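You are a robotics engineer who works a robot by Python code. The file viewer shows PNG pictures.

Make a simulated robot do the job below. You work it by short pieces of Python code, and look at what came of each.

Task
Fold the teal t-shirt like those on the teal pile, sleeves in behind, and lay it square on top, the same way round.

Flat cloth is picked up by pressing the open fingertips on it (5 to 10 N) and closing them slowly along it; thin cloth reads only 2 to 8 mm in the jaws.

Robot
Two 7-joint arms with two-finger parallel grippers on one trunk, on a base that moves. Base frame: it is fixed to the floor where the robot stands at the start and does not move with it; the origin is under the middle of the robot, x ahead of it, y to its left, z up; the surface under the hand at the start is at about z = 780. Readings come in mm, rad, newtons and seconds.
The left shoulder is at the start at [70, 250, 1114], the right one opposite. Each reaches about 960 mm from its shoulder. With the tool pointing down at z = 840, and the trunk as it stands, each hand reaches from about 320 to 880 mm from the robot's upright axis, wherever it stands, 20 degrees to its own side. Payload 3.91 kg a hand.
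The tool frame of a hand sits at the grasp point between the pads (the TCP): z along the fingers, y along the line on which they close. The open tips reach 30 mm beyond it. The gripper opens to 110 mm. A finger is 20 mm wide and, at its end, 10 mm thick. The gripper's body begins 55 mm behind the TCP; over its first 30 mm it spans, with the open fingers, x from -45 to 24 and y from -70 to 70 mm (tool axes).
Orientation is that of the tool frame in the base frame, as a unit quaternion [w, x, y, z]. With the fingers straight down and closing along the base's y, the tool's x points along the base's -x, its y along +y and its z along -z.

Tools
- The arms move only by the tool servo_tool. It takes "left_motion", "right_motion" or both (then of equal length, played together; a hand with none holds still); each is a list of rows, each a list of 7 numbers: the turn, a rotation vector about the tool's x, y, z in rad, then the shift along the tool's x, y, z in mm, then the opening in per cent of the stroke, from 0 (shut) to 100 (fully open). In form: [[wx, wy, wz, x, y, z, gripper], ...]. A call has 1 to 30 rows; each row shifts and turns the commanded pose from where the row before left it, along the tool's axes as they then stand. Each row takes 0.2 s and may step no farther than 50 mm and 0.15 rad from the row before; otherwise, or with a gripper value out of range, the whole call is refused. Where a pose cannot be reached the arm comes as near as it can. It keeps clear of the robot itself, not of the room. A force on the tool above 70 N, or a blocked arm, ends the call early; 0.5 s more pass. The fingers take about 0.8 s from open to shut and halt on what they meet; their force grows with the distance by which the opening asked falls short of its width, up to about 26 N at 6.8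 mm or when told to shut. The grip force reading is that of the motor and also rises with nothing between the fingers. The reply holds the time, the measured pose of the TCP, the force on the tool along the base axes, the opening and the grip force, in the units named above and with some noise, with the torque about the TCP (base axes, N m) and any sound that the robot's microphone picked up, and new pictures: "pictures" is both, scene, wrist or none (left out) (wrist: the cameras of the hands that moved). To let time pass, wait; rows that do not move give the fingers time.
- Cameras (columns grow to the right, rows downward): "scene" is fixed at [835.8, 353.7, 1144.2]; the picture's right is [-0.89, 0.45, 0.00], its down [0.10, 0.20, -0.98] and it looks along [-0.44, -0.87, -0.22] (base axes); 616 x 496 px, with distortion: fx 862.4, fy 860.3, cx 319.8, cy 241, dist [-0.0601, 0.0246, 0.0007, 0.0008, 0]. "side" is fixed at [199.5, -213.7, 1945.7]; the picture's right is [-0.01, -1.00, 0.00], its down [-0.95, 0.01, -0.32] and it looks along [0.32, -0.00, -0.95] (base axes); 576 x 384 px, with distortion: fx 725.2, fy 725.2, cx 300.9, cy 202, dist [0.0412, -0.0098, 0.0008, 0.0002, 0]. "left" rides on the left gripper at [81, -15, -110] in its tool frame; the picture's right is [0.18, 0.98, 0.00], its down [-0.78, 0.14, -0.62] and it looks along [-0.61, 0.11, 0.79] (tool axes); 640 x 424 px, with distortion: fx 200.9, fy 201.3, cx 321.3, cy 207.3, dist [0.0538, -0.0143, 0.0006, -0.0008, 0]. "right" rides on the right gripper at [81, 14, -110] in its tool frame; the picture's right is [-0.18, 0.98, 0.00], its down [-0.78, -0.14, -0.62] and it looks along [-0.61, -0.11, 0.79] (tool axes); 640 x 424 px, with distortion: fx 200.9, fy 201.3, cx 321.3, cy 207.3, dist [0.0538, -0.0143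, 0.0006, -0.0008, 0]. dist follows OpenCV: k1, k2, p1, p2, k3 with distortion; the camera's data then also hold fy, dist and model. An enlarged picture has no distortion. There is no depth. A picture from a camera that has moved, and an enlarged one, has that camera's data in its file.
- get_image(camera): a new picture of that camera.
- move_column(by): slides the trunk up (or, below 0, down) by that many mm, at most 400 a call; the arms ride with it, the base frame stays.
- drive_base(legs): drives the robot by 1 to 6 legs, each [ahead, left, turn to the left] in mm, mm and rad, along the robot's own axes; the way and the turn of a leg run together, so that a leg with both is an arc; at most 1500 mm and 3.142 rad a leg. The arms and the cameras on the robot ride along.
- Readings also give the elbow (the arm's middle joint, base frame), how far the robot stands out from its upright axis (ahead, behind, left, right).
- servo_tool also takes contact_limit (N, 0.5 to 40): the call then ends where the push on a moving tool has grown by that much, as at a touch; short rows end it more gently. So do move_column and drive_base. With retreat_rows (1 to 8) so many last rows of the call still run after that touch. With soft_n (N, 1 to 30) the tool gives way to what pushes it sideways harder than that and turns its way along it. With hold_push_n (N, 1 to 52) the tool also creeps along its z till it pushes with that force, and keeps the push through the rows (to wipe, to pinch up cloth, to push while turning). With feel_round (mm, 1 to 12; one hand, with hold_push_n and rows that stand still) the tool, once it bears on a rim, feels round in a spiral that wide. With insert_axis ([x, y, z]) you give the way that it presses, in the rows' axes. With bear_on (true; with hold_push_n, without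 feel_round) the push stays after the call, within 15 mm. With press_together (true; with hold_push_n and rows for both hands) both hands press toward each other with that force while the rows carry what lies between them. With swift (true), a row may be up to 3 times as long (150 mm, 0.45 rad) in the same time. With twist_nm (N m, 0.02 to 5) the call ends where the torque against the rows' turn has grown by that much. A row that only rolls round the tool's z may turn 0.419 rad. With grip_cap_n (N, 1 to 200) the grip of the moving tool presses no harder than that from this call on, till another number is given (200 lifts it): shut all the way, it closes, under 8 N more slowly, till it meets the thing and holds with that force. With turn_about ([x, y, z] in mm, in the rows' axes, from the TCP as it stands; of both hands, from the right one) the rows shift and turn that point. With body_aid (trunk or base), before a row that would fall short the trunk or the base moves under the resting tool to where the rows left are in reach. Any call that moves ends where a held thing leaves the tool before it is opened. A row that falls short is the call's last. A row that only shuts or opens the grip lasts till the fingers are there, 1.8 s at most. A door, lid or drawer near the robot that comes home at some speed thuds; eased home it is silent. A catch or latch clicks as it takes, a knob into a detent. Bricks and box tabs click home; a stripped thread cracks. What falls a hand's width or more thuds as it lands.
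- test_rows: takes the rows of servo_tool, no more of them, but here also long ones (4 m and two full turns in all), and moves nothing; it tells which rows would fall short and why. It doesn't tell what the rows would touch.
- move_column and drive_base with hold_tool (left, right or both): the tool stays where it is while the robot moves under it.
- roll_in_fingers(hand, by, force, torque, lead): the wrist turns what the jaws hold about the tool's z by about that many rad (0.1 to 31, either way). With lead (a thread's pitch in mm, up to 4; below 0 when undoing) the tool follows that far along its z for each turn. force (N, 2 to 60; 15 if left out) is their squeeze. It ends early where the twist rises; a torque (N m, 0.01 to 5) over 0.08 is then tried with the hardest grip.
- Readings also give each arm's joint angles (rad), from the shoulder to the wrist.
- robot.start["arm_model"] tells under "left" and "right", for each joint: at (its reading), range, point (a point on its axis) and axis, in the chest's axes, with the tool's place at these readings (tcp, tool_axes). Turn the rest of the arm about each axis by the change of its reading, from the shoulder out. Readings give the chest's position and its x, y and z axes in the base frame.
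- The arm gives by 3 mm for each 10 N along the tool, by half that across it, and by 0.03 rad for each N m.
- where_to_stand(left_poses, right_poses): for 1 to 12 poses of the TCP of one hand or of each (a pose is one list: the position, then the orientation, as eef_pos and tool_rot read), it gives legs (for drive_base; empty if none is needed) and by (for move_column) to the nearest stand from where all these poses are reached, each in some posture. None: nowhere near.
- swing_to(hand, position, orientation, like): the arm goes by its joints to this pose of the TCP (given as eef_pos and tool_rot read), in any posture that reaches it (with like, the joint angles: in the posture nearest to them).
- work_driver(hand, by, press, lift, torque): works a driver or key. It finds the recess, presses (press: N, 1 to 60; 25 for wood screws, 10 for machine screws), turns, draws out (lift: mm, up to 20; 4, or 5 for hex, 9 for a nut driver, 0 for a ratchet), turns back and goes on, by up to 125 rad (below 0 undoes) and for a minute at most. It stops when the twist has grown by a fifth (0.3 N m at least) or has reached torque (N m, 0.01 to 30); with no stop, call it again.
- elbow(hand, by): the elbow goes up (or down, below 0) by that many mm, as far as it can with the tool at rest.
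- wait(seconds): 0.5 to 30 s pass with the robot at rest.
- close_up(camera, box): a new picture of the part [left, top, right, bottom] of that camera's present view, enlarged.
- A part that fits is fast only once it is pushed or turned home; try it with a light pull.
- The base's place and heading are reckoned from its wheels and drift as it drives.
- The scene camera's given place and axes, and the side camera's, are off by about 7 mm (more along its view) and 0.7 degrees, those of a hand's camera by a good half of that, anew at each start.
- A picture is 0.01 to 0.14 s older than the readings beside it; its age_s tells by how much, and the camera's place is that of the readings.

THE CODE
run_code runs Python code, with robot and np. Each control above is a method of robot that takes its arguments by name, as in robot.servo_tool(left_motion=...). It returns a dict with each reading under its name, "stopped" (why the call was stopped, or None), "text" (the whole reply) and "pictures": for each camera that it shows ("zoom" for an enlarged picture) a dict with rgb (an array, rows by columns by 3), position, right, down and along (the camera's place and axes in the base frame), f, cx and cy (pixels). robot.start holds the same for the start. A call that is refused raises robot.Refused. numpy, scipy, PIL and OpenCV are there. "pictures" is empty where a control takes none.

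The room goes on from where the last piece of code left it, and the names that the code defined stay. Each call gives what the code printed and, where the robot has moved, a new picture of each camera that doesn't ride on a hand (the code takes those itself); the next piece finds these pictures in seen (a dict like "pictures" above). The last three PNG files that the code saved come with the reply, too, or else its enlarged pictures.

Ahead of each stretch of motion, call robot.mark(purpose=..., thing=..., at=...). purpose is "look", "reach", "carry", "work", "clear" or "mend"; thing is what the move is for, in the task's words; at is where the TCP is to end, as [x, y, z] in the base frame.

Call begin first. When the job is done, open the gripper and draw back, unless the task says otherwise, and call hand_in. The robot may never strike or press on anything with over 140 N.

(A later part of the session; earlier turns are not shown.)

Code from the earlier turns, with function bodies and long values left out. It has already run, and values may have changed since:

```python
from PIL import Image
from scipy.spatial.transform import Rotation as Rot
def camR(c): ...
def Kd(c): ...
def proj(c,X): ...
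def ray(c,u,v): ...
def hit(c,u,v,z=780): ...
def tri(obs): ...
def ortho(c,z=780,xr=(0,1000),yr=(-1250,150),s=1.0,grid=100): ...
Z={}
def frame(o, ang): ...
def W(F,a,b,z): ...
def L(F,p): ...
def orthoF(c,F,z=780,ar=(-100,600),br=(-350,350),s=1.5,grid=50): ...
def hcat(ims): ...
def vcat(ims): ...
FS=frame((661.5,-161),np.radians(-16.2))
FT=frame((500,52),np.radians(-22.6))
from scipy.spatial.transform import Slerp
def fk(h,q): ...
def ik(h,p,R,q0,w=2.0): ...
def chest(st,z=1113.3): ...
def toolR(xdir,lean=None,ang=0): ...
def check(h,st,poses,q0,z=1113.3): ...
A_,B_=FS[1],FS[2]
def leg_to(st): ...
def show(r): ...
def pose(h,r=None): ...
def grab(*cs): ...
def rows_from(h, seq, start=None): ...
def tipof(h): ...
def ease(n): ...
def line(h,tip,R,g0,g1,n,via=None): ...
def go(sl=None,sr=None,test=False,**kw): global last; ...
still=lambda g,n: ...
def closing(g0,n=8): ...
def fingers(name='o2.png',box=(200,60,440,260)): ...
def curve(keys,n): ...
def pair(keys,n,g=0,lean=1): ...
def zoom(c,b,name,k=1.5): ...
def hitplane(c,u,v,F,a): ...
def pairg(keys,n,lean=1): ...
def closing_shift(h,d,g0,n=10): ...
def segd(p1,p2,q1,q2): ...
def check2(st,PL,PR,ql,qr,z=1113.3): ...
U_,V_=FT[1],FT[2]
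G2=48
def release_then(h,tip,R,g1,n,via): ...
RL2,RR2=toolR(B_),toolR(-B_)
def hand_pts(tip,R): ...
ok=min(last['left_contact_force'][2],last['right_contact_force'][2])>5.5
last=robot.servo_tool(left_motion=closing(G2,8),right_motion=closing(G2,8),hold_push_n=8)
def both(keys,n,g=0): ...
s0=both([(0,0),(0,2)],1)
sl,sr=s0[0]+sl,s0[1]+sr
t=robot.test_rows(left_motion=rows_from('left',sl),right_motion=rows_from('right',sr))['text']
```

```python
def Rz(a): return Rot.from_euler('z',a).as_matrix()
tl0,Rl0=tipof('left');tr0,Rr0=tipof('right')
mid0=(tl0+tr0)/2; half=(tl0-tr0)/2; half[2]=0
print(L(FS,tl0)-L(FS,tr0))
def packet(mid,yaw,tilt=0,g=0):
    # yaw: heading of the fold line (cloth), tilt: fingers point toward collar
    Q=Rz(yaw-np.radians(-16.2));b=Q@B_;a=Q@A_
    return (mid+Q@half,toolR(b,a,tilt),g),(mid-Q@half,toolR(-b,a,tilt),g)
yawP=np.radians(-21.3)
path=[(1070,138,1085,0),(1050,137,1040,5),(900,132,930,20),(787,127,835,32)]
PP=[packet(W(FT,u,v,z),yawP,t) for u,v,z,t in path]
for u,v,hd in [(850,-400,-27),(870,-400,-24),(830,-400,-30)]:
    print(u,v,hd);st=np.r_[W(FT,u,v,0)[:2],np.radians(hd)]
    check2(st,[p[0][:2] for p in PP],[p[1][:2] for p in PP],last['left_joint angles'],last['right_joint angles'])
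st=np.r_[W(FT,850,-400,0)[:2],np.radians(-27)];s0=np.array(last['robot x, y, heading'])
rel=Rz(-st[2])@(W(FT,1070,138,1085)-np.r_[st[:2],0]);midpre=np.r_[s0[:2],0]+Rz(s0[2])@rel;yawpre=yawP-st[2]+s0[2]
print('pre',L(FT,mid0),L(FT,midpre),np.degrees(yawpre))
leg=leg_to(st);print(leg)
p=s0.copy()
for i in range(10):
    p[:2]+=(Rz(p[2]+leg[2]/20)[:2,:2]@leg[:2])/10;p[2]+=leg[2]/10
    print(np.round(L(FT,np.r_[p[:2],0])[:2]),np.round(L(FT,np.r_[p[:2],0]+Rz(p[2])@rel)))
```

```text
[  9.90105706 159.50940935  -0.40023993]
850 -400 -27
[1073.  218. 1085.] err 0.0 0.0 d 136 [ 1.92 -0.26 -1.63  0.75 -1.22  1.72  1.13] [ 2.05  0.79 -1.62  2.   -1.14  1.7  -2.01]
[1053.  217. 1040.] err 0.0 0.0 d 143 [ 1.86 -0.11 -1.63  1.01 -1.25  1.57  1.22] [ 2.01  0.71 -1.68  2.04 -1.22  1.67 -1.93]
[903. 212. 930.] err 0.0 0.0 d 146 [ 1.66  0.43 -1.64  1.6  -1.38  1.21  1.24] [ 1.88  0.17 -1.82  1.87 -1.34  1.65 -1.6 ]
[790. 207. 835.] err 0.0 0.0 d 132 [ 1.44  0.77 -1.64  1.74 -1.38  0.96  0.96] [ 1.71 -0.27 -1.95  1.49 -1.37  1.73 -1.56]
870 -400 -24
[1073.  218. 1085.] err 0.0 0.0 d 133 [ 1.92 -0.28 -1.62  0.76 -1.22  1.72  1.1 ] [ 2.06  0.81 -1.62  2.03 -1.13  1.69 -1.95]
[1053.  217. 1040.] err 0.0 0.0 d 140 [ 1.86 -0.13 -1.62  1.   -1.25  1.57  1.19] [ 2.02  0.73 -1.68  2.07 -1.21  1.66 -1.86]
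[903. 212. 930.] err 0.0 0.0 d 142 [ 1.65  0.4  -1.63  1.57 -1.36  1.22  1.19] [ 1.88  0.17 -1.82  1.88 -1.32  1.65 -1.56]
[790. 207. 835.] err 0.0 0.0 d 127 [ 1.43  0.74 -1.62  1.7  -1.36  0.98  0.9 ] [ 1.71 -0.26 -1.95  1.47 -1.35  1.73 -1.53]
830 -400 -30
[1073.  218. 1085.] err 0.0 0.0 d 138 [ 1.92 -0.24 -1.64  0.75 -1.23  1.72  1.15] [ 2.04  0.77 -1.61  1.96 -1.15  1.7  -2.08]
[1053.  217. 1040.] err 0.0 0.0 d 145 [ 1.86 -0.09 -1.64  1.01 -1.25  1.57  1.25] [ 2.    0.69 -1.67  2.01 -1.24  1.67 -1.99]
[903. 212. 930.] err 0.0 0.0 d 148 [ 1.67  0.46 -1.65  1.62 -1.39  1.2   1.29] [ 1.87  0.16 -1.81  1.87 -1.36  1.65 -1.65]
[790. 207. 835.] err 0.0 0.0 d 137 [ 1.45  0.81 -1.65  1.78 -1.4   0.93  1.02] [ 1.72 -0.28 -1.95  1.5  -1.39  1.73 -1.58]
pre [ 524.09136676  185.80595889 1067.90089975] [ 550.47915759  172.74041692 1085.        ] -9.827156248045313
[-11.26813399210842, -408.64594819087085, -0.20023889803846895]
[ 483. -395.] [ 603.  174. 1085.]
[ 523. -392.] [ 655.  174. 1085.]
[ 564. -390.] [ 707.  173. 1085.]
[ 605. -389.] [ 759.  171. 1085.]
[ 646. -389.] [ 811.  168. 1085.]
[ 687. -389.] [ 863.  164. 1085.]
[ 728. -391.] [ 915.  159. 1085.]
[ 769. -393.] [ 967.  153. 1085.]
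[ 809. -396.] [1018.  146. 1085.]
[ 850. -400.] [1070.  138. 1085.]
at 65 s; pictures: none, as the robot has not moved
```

```python
st=np.r_[W(FT,830,-375,0)[:2],np.radians(-29)]
check2(st,[p[0][:2] for p in PP],[p[1][:2] for p in PP],last['left_joint angles'],last['right_joint angles'])
rel=Rz(-st[2])@(W(FT,1065,136,1085)-np.r_[st[:2],0]);midpre=np.r_[s0[:2],0]+Rz(s0[2])@rel;yawpre=yawP-st[2]+s0[2]
print('pre',L(FT,midpre),np.degrees(yawpre))
leg=leg_to(st);p=s0.copy();vs=[]
for i in range(10):
    p[:2]+=(Rz(p[2]+leg[2]/20)[:2,:2]@leg[:2])/10;p[2]+=leg[2]/10
    vs.append(np.round(L(FT,np.r_[p[:2],0]+Rz(p[2])@rel)[:2]))
print(np.array(vs).T)
seq=[packet(mid0+(midpre-mid0)*s,np.radians(-16.2)+(yawpre-np.radians(-16.2))*s) for s in ease(5)]
sl,sr=[a for a,b in seq],[b for a,b in seq]
t=robot.test_rows(left_motion=rows_from('left',sl),right_motion=rows_from('right',sr))['text'];print(t)
if t.startswith('every') and max(v[1] for v in vs)<156:
    robot.mark(purpose='carry',thing='folded teal t-shirt, to the teal pile',at=[float(x) for x in W(FT,1065,216,1115)])
    go(sl,sr)
    if min(last['left_width'],last['right_width'])>4:
        last=robot.drive_base(legs=[leg_to(st)]);show(last)
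        P4=grab('left','right')
        hcat([Image.fromarray(P4[h]['rgb']) for h in ['left','right']]).save('o2.png')
        hcat([orthoF(P4[h],FT,816,(720,1120),(-20,300),2) for h in ['left','right']]).save('o1.png')
```

```text
[1073.  218. 1085.] err 0.0 0.0 d 143 [ 1.93 -0.23 -1.63  0.85 -1.21  1.7   1.23] [ 2.06  0.82 -1.6   2.05 -1.12  1.7  -2.02]
[1053.  217. 1040.] err 0.0 0.0 d 149 [ 1.87 -0.09 -1.63  1.09 -1.25  1.55  1.31] [ 2.01  0.74 -1.66  2.1  -1.21  1.67 -1.93]
[903. 212. 930.] err 0.0 0.0 d 151 [ 1.67  0.45 -1.65  1.69 -1.4   1.19  1.34] [ 1.88  0.18 -1.81  1.95 -1.34  1.64 -1.57]
[790. 207. 835.] err 0.0 0.0 d 140 [ 1.46  0.81 -1.67  1.85 -1.44  0.91  1.08] [ 1.73 -0.26 -1.95  1.58 -1.37  1.71 -1.5 ]
pre [ 551.36286465  153.42024908 1085.        ] -7.827156248045309
[[ 603.  654.  706.  757.  809.  860.  912.  963. 1014. 1065.]
 [ 157.  160.  161.  161.  160.  157.  154.  149.  143.  136.]]
every row is in reach
at 65 s; pictures: scene, side
```

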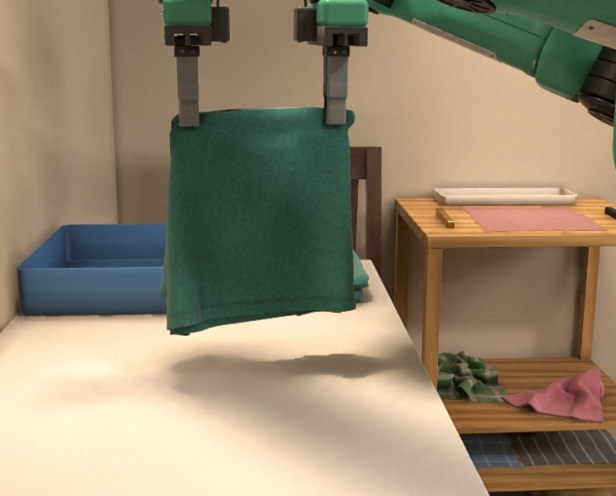

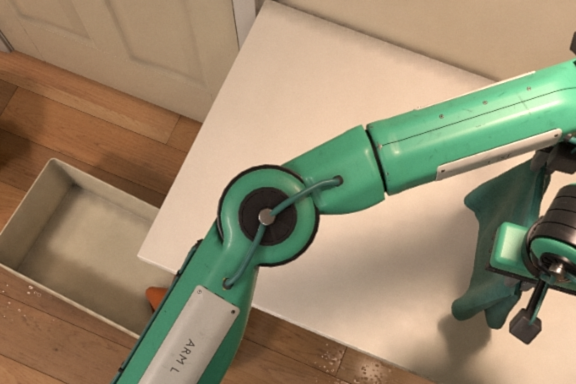

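```python
st=np.r_[W(FT,840,-368,0)[:2],np.radians(-27)]
check2(st,[p[0][:2] for p in PP],[p[1][:2] for p in PP],last['left_joint angles'],last['right_joint angles'])
rel=Rz(-st[2])@(W(FT,1065,136,1085)-np.r_[st[:2],0]);midpre=np.r_[s0[:2],0]+Rz(s0[2])@rel;yawpre=yawP-st[2]+s0[2]
leg=leg_to(st);p=s0.copy();vs=[]
for i in range(10):
    p[:2]+=(Rz(p[2]+leg[2]/20)[:2,:2]@leg[:2])/10;p[2]+=leg[2]/10
    vs.append(np.round(L(FT,np.r_[p[:2],0]+Rz(p[2])@rel)[:2]))
print(np.array(vs).T)
seq=[packet(mid0+(midpre-mid0)*s,np.radians(-16.2)+(yawpre-np.radians(-16.2))*s) for s in ease(5)]
sl,sr=[a for a,b in seq],[b for a,b in seq]
t=robot.test_rows(left_motion=rows_from('left',sl),right_motion=rows_from('right',sr))['text'];print(t)
if t.startswith('every') and max(v[1] for v in vs)<156:
    robot.mark(purpose='carry',thing='folded teal t-shirt, to the teal pile',at=[float(x) for x in W(FT,1065,216,1115)])
    go(sl,sr)
    if min(last['left_width'],last['right_width'])>4:
        last=robot.drive_base(legs=[leg_to(st)]);show(last)
        P4=grab('left','right')
        hcat([Image.fromarray(P4[h]['rgb']) for h in ['left','right']]).save('o2.png')
        hcat([orthoF(P4[h],FT,816,(720,1120),(-20,300),2) for h in ['left','right']]).save('o1.png')
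```

```text
[1073.  218. 1085.] err 0.0 0.0 d 144 [ 1.94 -0.24 -1.62  0.87 -1.21  1.7   1.23] [ 2.07  0.85 -1.6   2.09 -1.11  1.7  -1.97]
[1053.  217. 1040.] err 0.0 0.0 d 149 [ 1.87 -0.1  -1.62  1.1  -1.24  1.55  1.31] [ 2.02  0.77 -1.66  2.14 -1.2   1.67 -1.88]
[903. 212. 930.] err 0.0 0.0 d 151 [ 1.67  0.43 -1.65  1.69 -1.4   1.19  1.33] [ 1.89  0.19 -1.81  1.98 -1.32  1.64 -1.52]
[790. 207. 835.] err 0.0 0.0 d 139 [ 1.45  0.79 -1.67  1.85 -1.43  0.92  1.06] [ 1.73 -0.25 -1.95  1.6  -1.35  1.71 -1.47]
[[ 612.  663.  713.  763.  814.  864.  914.  965. 1015. 1065.]
 [ 145.  148.  150.  151.  151.  150.  148.  145.  141.  136.]]
every row is in reach
stopped None
clock 66.5
robot x, y, heading [-37.5, -202.9, -0.271]
chest position [-32.3, -206.6, 1113.8]
left tip [ 491.7 -540.2 1085.1] FS [ 411.5  -57.3 1085.1] z-ax [ 0.002  0.004 -1.   ] F [-1.1, 0.1, -0.2] w 6.7 g 5.5 q [ 1.95 -0.21 -1.61  0.94 -1.21  1.69  1.26]
right tip [ 335.8 -503.  1085.3] FS [ 419.3 -217.4 1085.3] z-ax [ 0.003  0.006 -1.   ] F [1.3, -0.4, -0.5] w 8.1 g 9.1 q [ 2.08  0.84 -1.59  2.11 -1.1   1.69 -1.95]
stopped None
clock 69.4
robot x, y, heading [-164.2, -590.6, -0.469]
chest position [-160.8, -590.3, 1113.8]
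left tip [  287.8 -1019.5  1084.3] FS [ 928.6 -119.3 1084.3] z-ax [ 0.001  0.004 -1.   ] F [-1.0, 0.3, 0.0] w 6.7 g 5.2 q [ 1.95 -0.21 -1.61  0.94 -1.21  1.69  1.26]
right tip [ 141.8 -953.3 1084.3] FS [ 905.8 -278.  1084.3] z-ax [ 0.003  0.004 -1.   ] F [1.0, -0.7, -0.3] w 8.1 g 8.9 q [ 2.08  0.84 -1.6   2.11 -1.1   1.69 -1.95]
at 70 s; pictures: scene, side, o2.png, o1.png
```

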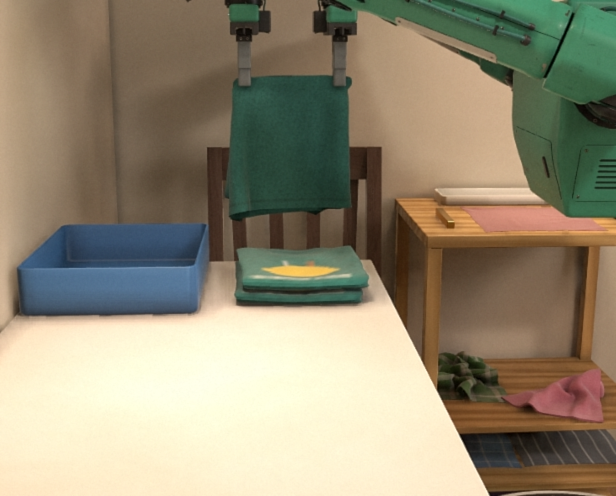

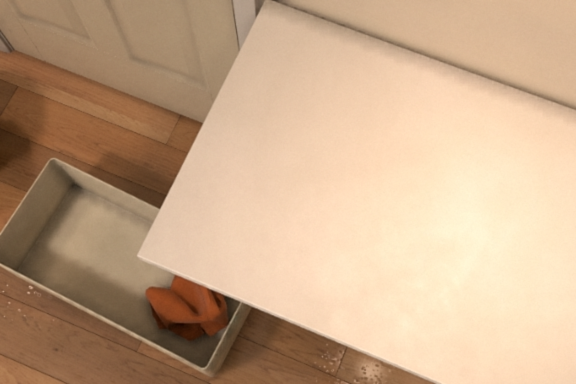

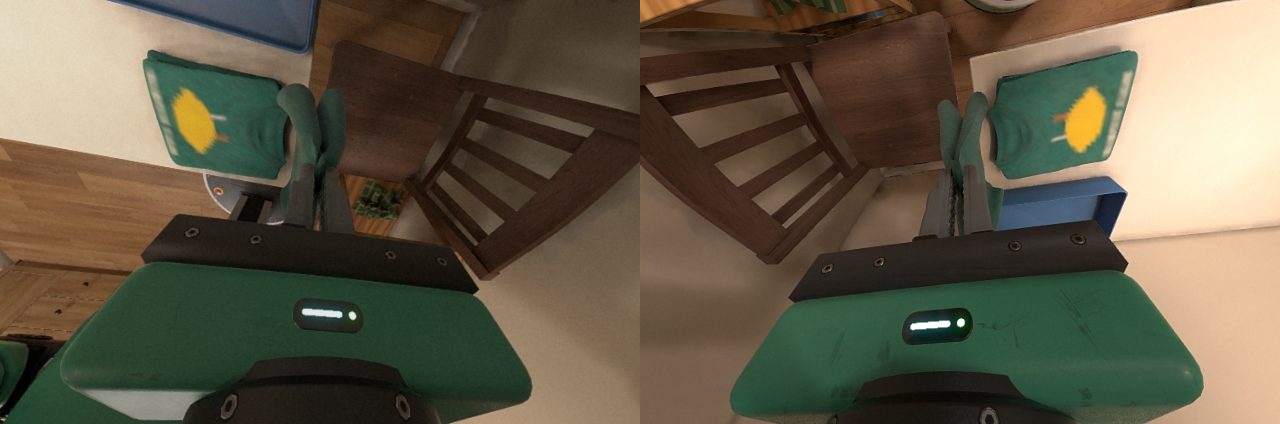

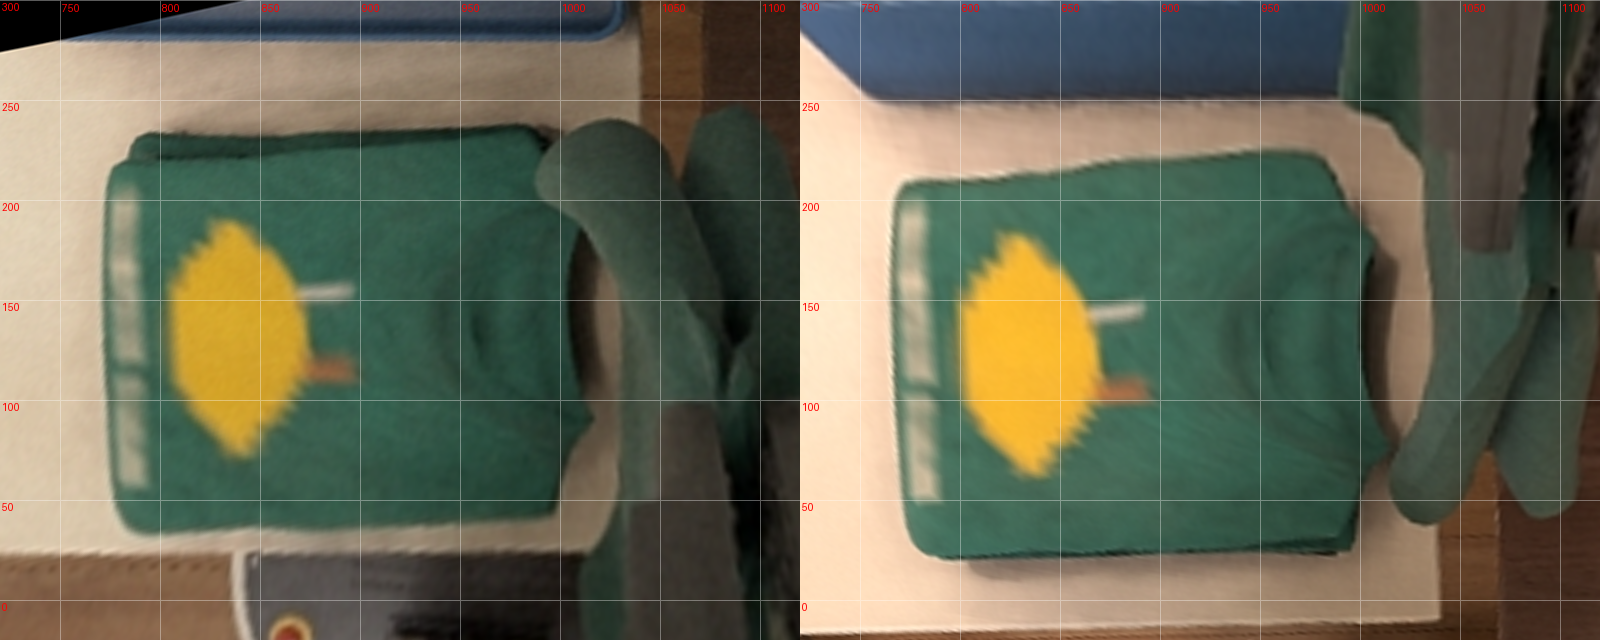

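```python
def lay(keys,n,yaw=np.radians(-21.2)):
    c=curve(keys,n);seq=[packet(W(FT,u,v,z),yaw,t) for u,z,v,t in c]
    return [a for a,b in seq],[b for a,b in seq]
m=L(FT,(tipof('left')[0]+tipof('right')[0])/2);print(m)
sl,sr=lay([(m[0],m[2],m[1],0),(1056,1056,132,2),(1025,1034,130,6),(975,1000,129,12),(900,935,126.5,21)],13)
t=robot.test_rows(left_motion=rows_from('left',sl),right_motion=rows_from('right',sr))['text'];print(t)
if t.startswith('every'):
    robot.mark(purpose='carry',thing='folded teal t-shirt, lay it on the teal pile',at=[float(x) for x in W(FT,770,203,862)])
    go(sl,sr)
    P5=grab('left','right')
    hcat([Image.fromarray(P5[h]['rgb']) for h in ['left','right']]).save('o2.png')
    hcat([orthoF(P5[h],FT,818,(720,1120),(-20,300),2) for h in ['left','right']]).save('o1.png')
    z1=zoom('scene',(200,170,400,330),'o3.png',1.5)
```

```text
[1068.25036395  135.74907482 1084.30027021]
every row is in reach
stopped None
clock 75.7
robot x, y, heading [-164.2, -590.5, -0.469]
chest position [-159.1, -587.4, 1113.3]
left tip [ 344.7 -860.3  934.9] FS [ 760.  -109.1  934.9] z-ax [-0.13  -0.332 -0.934] F [-0.4, -0.2, 0.0] w 6.3 g 4.7 q [ 1.68  0.46 -1.64  1.73 -1.4   1.18  1.35]
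right tip [ 199.  -793.1  934.9] FS [ 736.  -267.7  934.9] z-ax [-0.132 -0.328 -0.936] F [0.0, -0.2, 0.0] w 8.1 g 8.5 q [ 1.93  0.17 -1.82  1.98 -1.29  1.63 -1.51]
at 76 s; pictures: scene, side, o2.png, o1.png, o3.png
```

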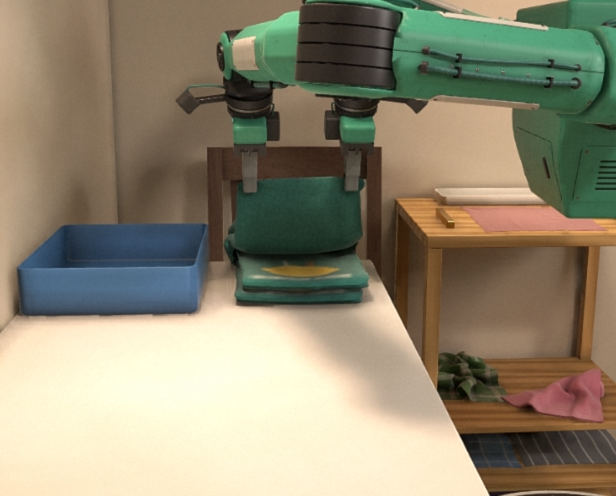

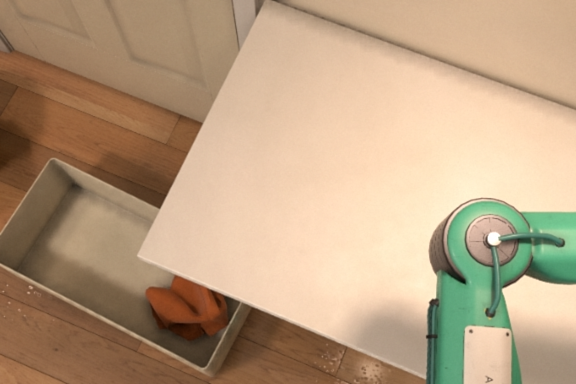

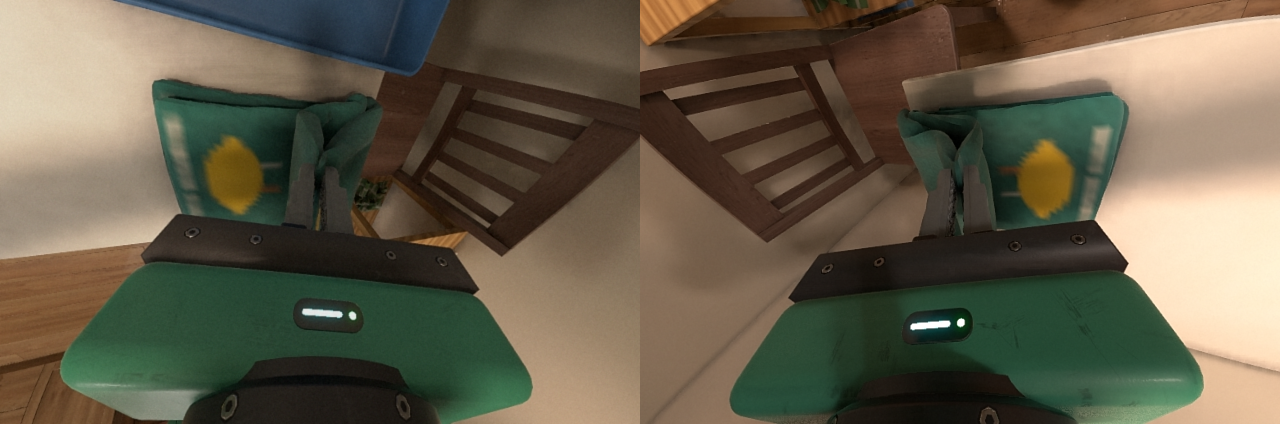

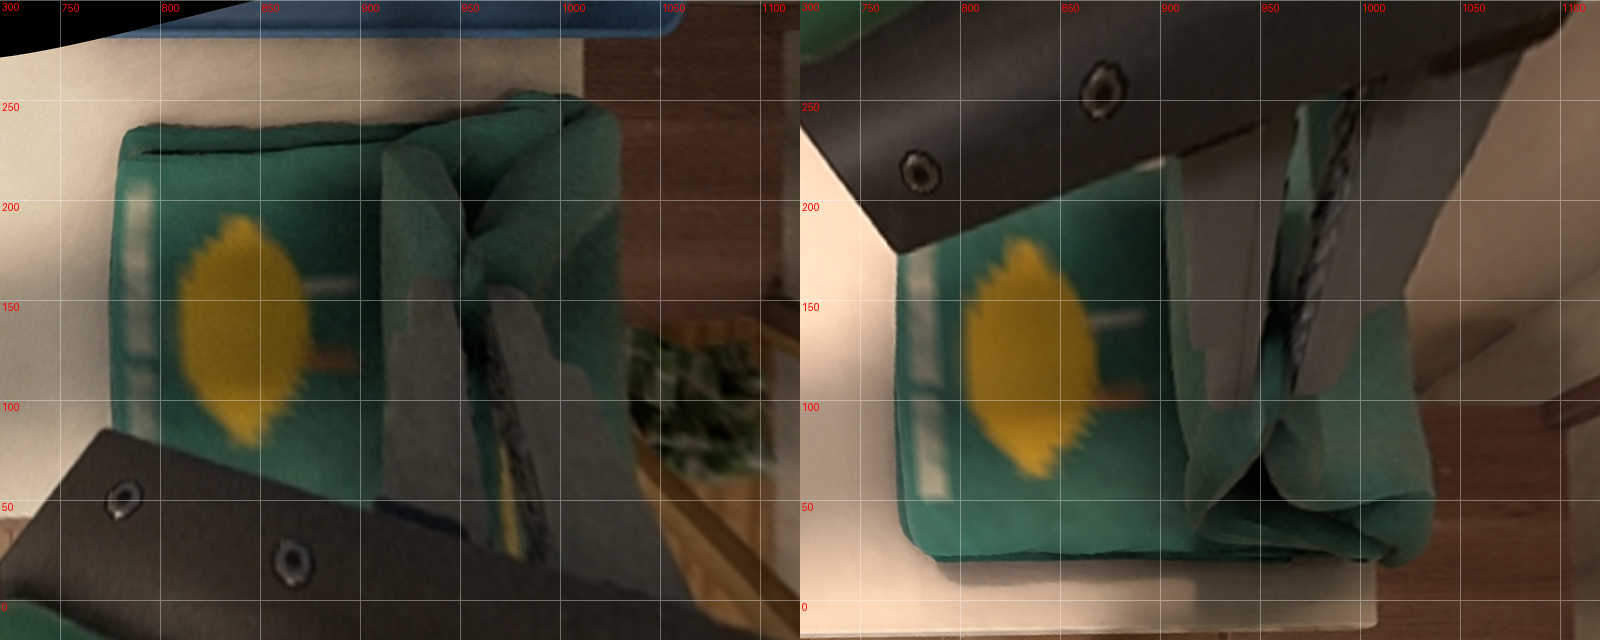

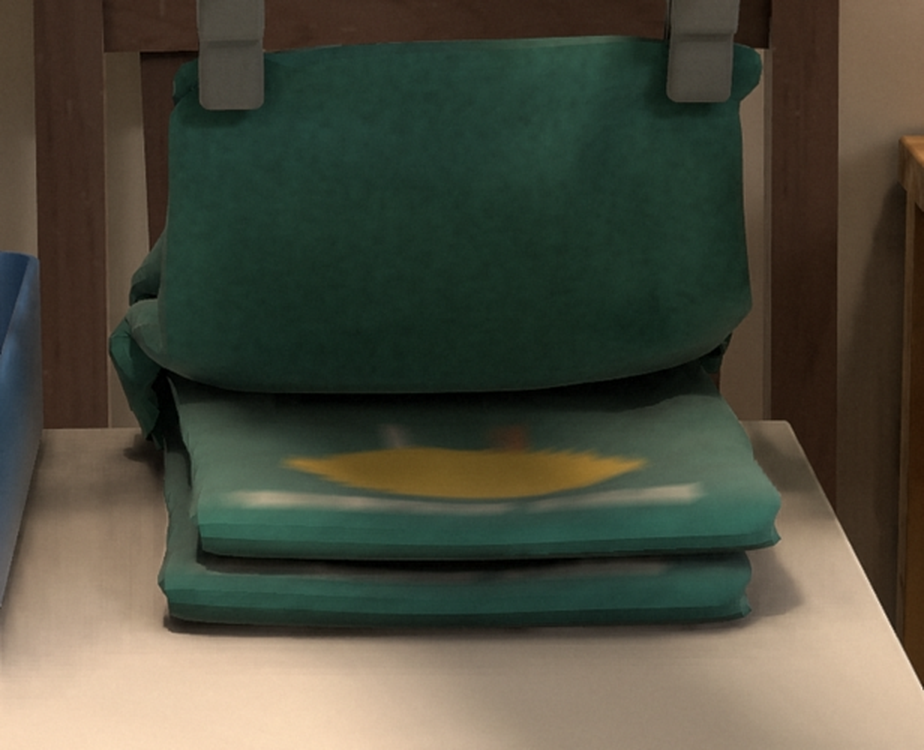

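```python
sl,sr=lay([(900,935,126.5,21),(860,905,125,25),(820,868,124,29),(795,845,123.5,31),(783,837,123.5,32)],11)
t=robot.test_rows(left_motion=rows_from('left',sl),right_motion=rows_from('right',sr))['text'];print(t)
if t.startswith('every'):
    go(sl,sr)
    P5=grab('left','right')
    hcat([orthoF(P5[h],FT,830,(720,1120),(-20,300),2) for h in ['left','right']]).save('o1.png')
    zl=robot.close_up(camera='left',box=[230,40,500,230])['pictures']['zoom'];zr=robot.close_up(camera='right',box=[140,40,410,230])['pictures']['zoom']
    hcat([Image.fromarray(z['rgb']) for z in (zl,zr)]).save('o2.png')
    z1=zoom('scene',(200,170,400,330),'o3.png',1.5)
```

```text
every row is in reach
stopped None
clock 78.4
robot x, y, heading [-164.2, -590.5, -0.469]
chest position [-159.0, -586.1, 1114.1]
left tip [ 385.6 -751.4  837.1] FS [ 643.9 -100.2  837.1] z-ax [-0.19  -0.497 -0.847] F [-0.3, -0.4, 0.3] w 6.7 g 5.5 q [ 1.46  0.82 -1.66  1.88 -1.44  0.92  1.07]
right tip [ 240.6 -685.1  836.2] FS [ 620.8 -258.   836.2] z-ax [-0.184 -0.501 -0.846] F [-0.3, -0.7, 0.3] w 7.8 g 8.2 q [ 1.76 -0.28 -1.96  1.6  -1.33  1.69 -1.46]
at 79 s; pictures: scene, side, o1.png, o2.png, o3.png
```

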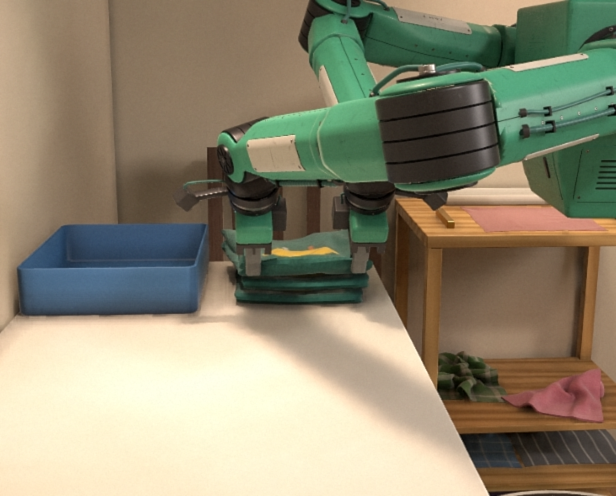

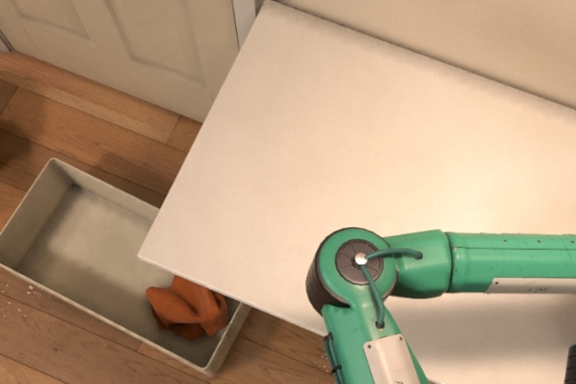

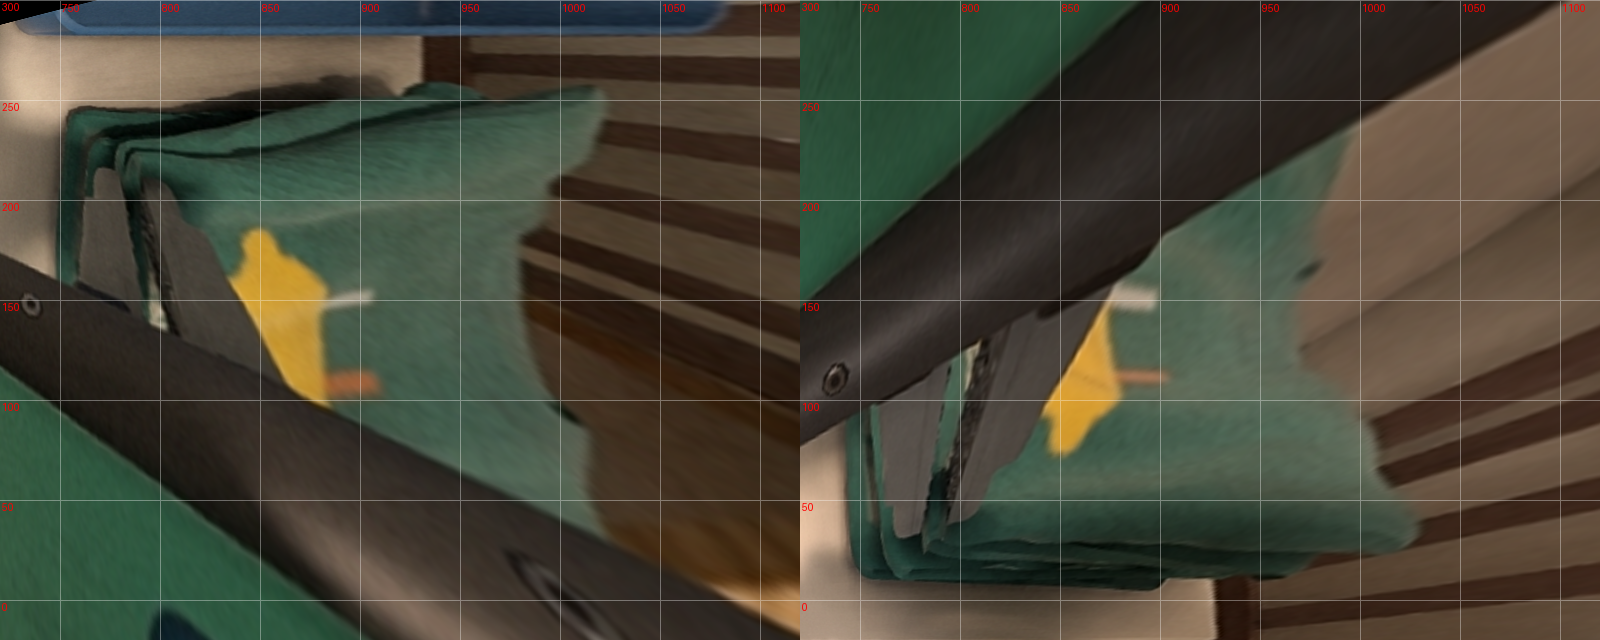

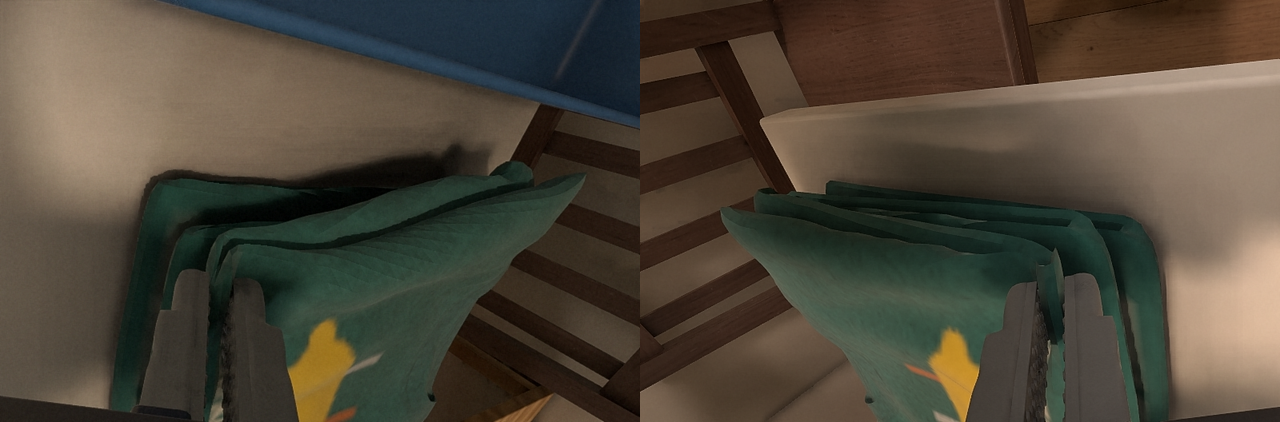

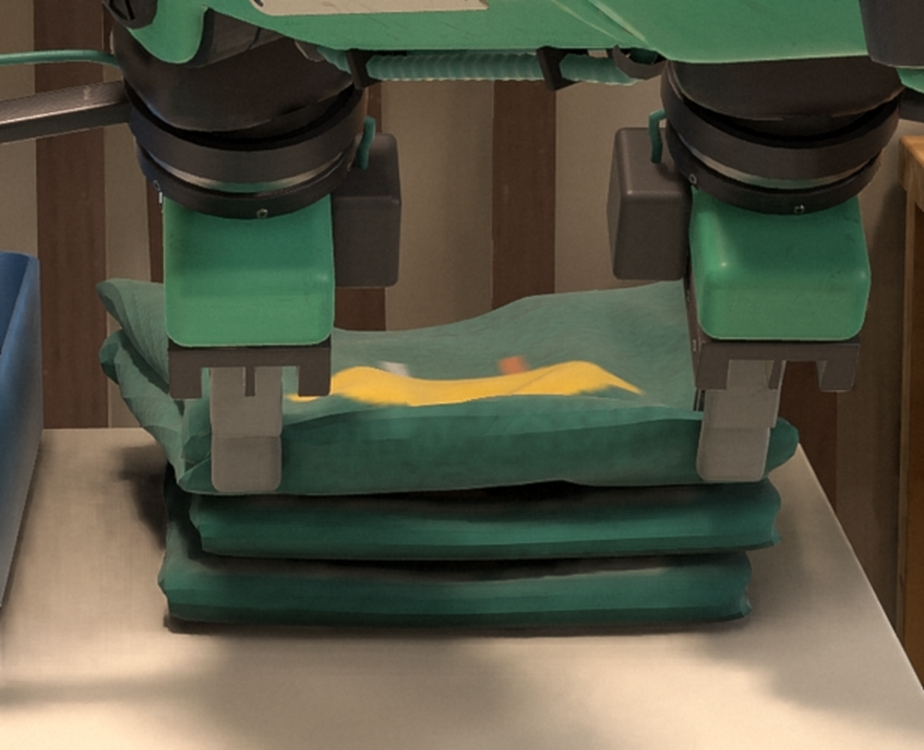

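```python
for n,obs in [('far rear top',[(zl,585,175),(z1,100/1.5,285/1.5)]),('far rear low',[(zl,528,168),(z1,102/1.5,350/1.5)]),('white',[(zl,381,356),(z1,388/1.5,364/1.5)]),
              ('white LR',[(P5['left'],*proj(P5['left'],W(FT,906,152,830))),(P5['right'],*proj(P5['right'],W(FT,898,150,830)))]),
              ('near rear LR',[(P5['left'],*proj(P5['left'],W(FT,1020,37,830))),(P5['right'],*proj(P5['right'],W(FT,1029,38,830)))])]:
    X,e=tri(obs);print(n,np.round(L(FT,X)),np.round(e,1))
print(hitplane(Z['pile'],122/2,315/2,FT,990),hitplane(Z['pile'],975/2,283/2,FT,995),hitplane(z1,100/1.5,285/1.5,FT,1000),hitplane(z1,102/1.5,350/1.5,FT,1000))
for n,u,v in [('pile far front',192,515),('pile near front',780,520),('low far',160,580),('low near',750,585),('new far',180,470),('new near',798,435)]:
    print(n,np.round(hitplane(z1,u/1.5,v/1.5,FT,780)))
hcat([Image.fromarray(P5[h]['rgb']) for h in ['left','right']]).save('o2.png')
```

```text
far rear top [987. 256. 844.] [3.2 3.2]
far rear low [961. 254. 828.] [2. 2.]
white [904. 154. 834.] [1.4 1.4]
white LR [903. 153. 830.] [2. 2.]
near rear LR [1021.   36.  831.] [1.5 1.5]
[990.         229.96566113 811.82213426] [995.          38.70584428 814.68265302] [1000.          253.91745305  843.73041127] [1000.          253.80334178  819.71722949]
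pile far front [780. 218. 818.]
pile near front [780.  36. 812.]
low far [780. 228. 797.]
low near [780.  45. 792.]
new far [780. 222. 832.]
new near [780.  30. 840.]
at 79 s; pictures: o2.png
```

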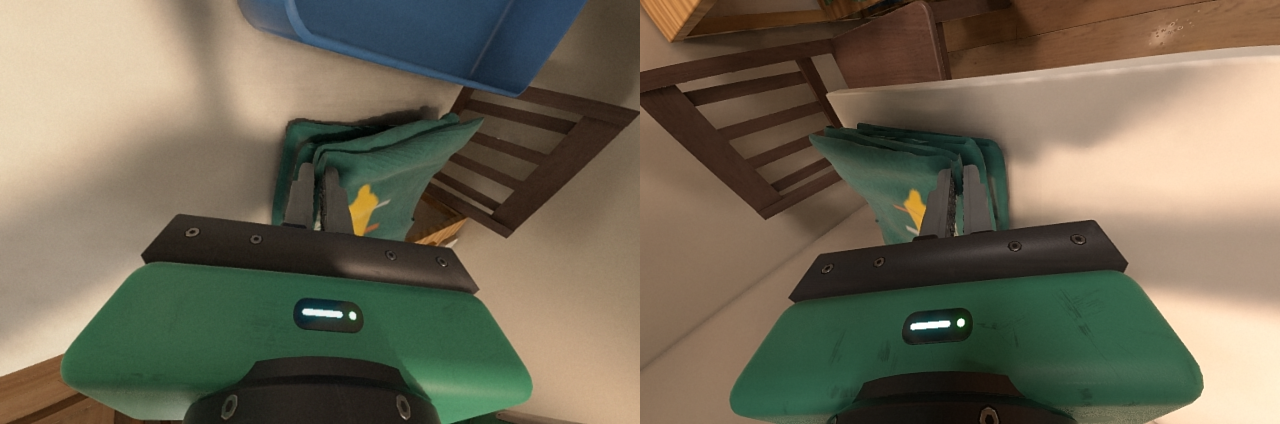

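```python
def release2(h,tip,R,g1,n):
    t0,R0=tipof(h);seq=[(t0,R0,19),(t0-8*R0[:,2],R0,19),(t0-26*R0[:,2],R0,19)]
    t1=seq[-1][0];sl_=Slerp([0,1],Rot.from_matrix([R0,R]));v0=t1-25*R0[:,2]
    for s in np.clip(ease(n),0,1):
        seq.append(((1-s)**2*t1+2*s*(1-s)*v0+s*s*tip,sl_(s).as_matrix(),19+(g1-19)*s))
    return seq
sl=release2('left',W(FT,770,215,975),toolR(V_,U_,8),60,7)
sr=release2('right',W(FT,775,15,975),toolR(-V_,U_,8),60,7)
t=robot.test_rows(left_motion=rows_from('left',sl),right_motion=rows_from('right',sr))['text'];print(t)
if t.startswith('every'):
    robot.mark(purpose='clear',thing='folded teal t-shirt on the pile',at=[float(x) for x in W(FT,766,215,1005)])
    go(sl,sr)
    P6=grab('left','right')
    hcat([orthoF(P6[h],FT,834,(720,1080),(-20,300),2.2) for h in ['left','right']]).save('o1.png')
    hcat([Image.fromarray(P6[h]['rgb']) for h in ['left','right']]).save('o2.png')
    z1=zoom('scene',(205,205,390,325),'o3.png',2)
```

```text
every row is in reach
stopped None
clock 85.2
robot x, y, heading [-164.2, -590.5, -0.469]
chest position [-159.4, -586.9, 1113.3]
left tip [ 401.8 -742.9  974.2] FS [631.2 -87.  974.2] z-ax [-0.053 -0.132 -0.99 ] F [-0.1, 0.1, 0.1] w 66.2 g 0.0 q [ 1.8   0.64 -1.66  1.78 -1.34  1.45  1.21]
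right tip [ 216.4 -669.6  974.8] FS [ 612.5 -285.5  974.8] z-ax [-0.056 -0.135 -0.989] F [0.0, -0.3, 0.1] w 65.9 g 0.1 q [ 1.9   0.   -1.62  1.87 -1.25  1.57 -1.37]
at 85 s; pictures: scene, side, o1.png, o2.png, o3.png
```

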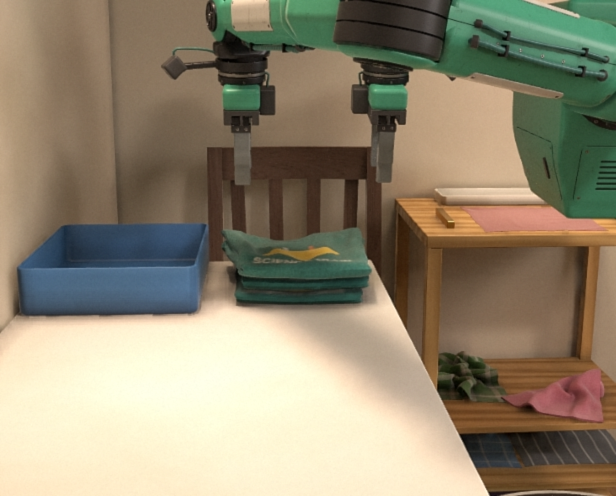

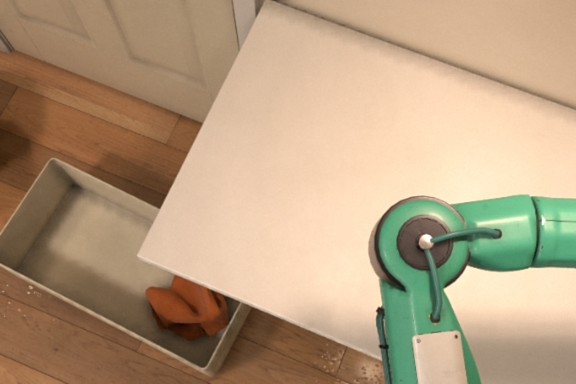

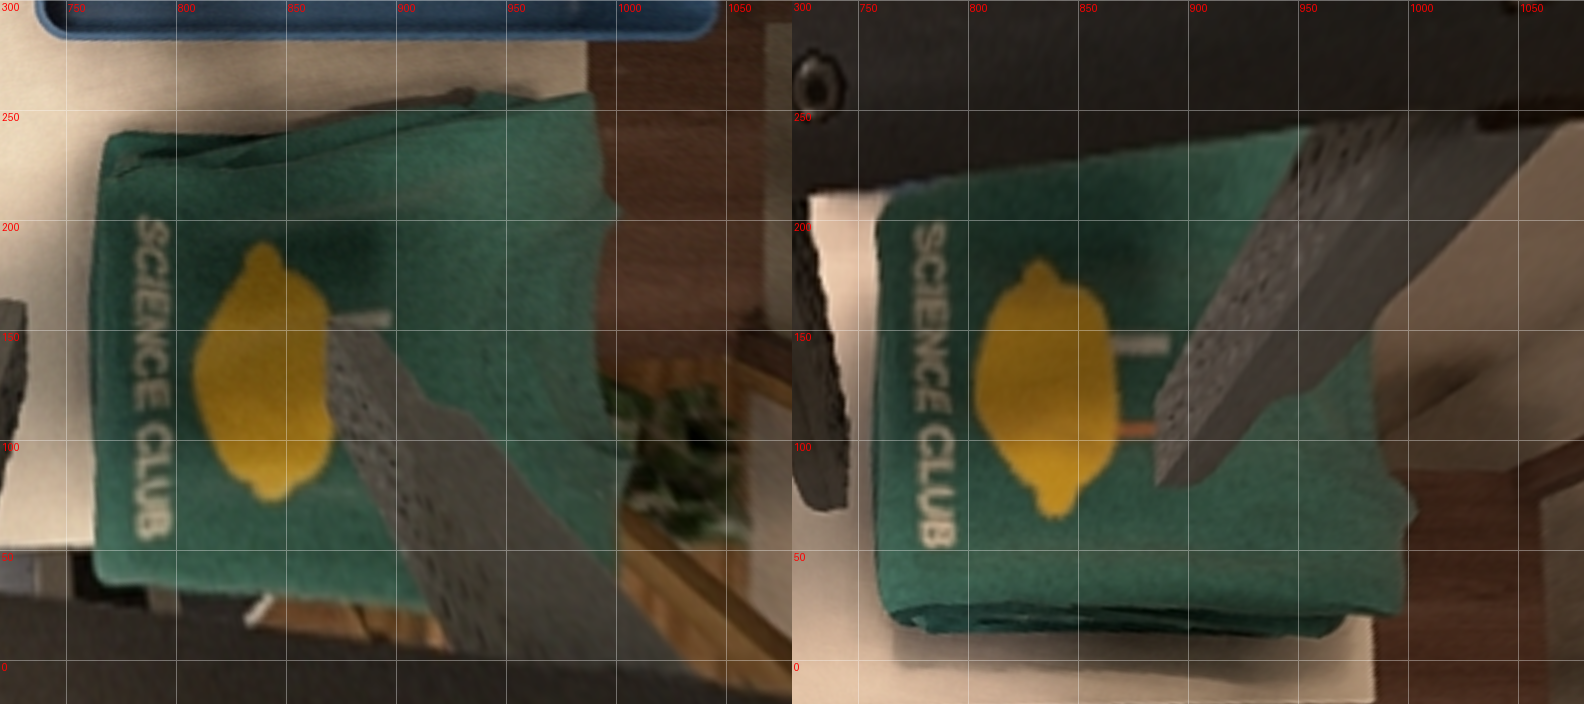

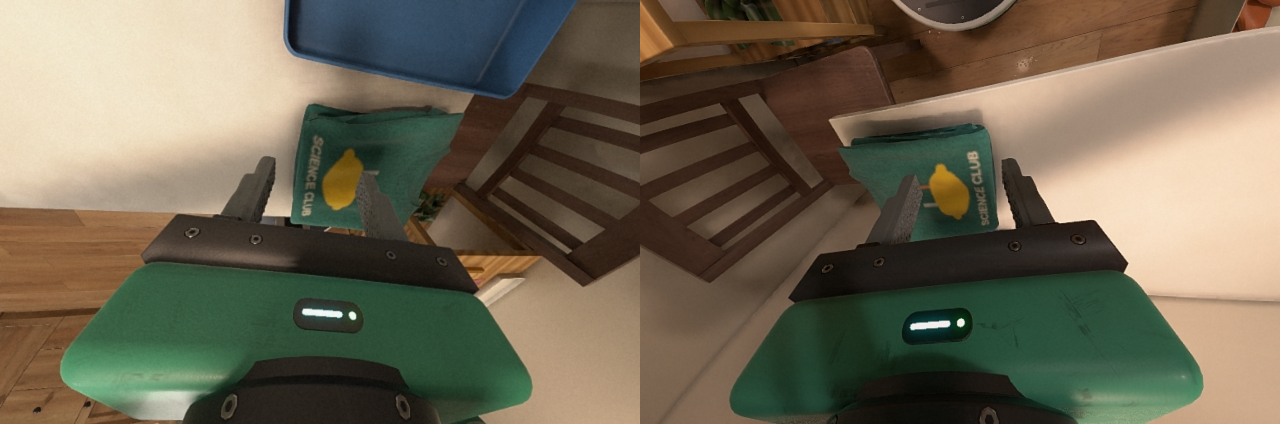

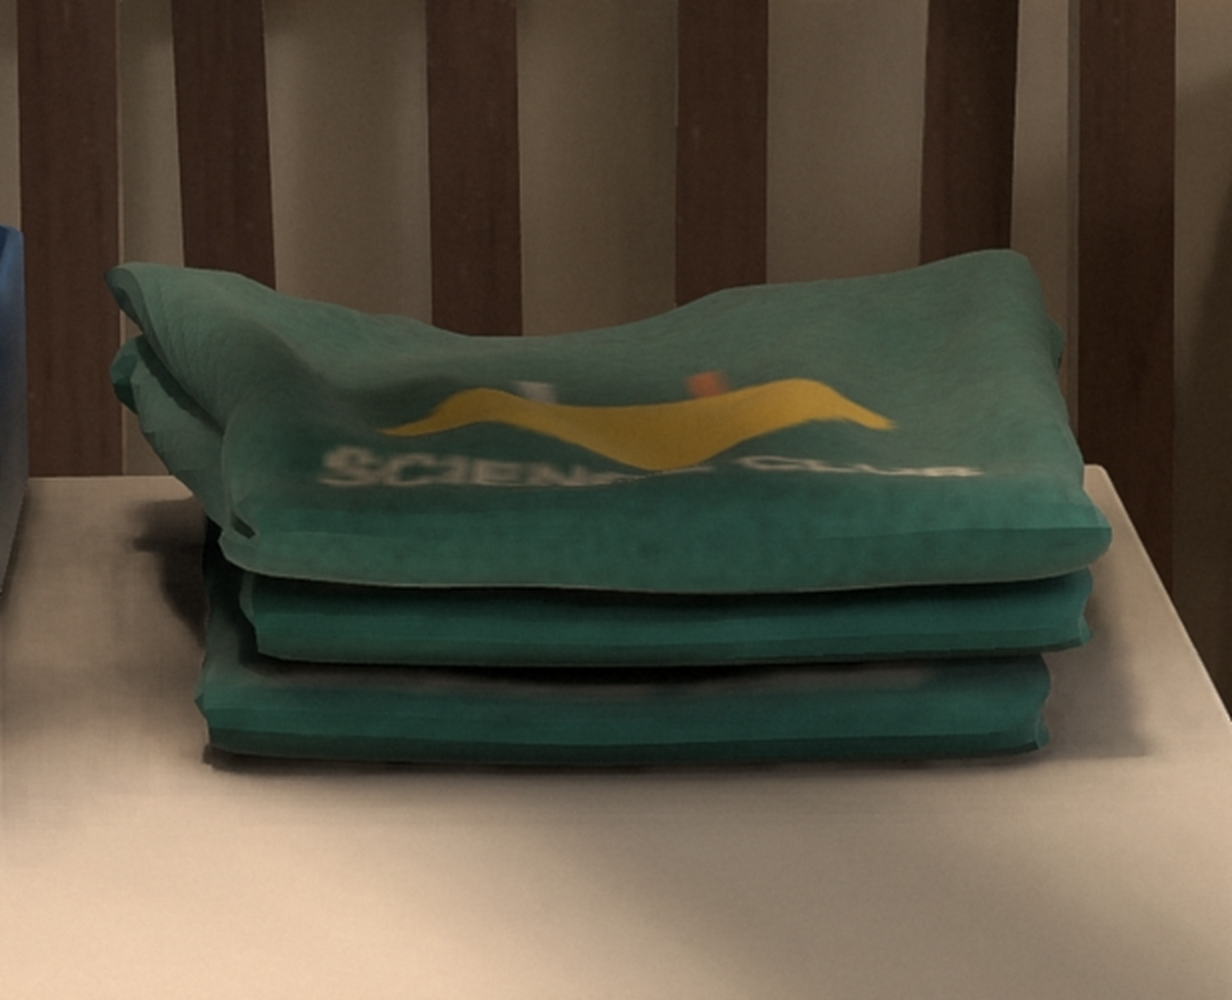

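```python
zl=zoom('left',(280,85,480,240),'o1.png',1.8);zr=zoom('right',(180,105,380,250),'o2.png',1.8)
for n,u,v,uu in [('far rear',106,272,985),('near rear',1032,262,995),('near rear low',1063,335,990),('far rear low',112,370,975),('far front',220,545,770),('near front',1111,530,770),('valley',480,337,990),('top near',1000,249,995)]:
    print(n,np.round(hitplane(z1,u/2,v/2,FT,uu)))
```

```text
far rear [985. 254. 846.]
near rear [995.  23. 843.]
near rear low [990.  16. 825.]
far rear low [975. 253. 824.]
far front [770. 223. 833.]
near front [770.  33. 833.]
valley [990. 162. 827.]
top near [995.  31. 847.]
at 85 s; pictures: o1.png, o2.png
```

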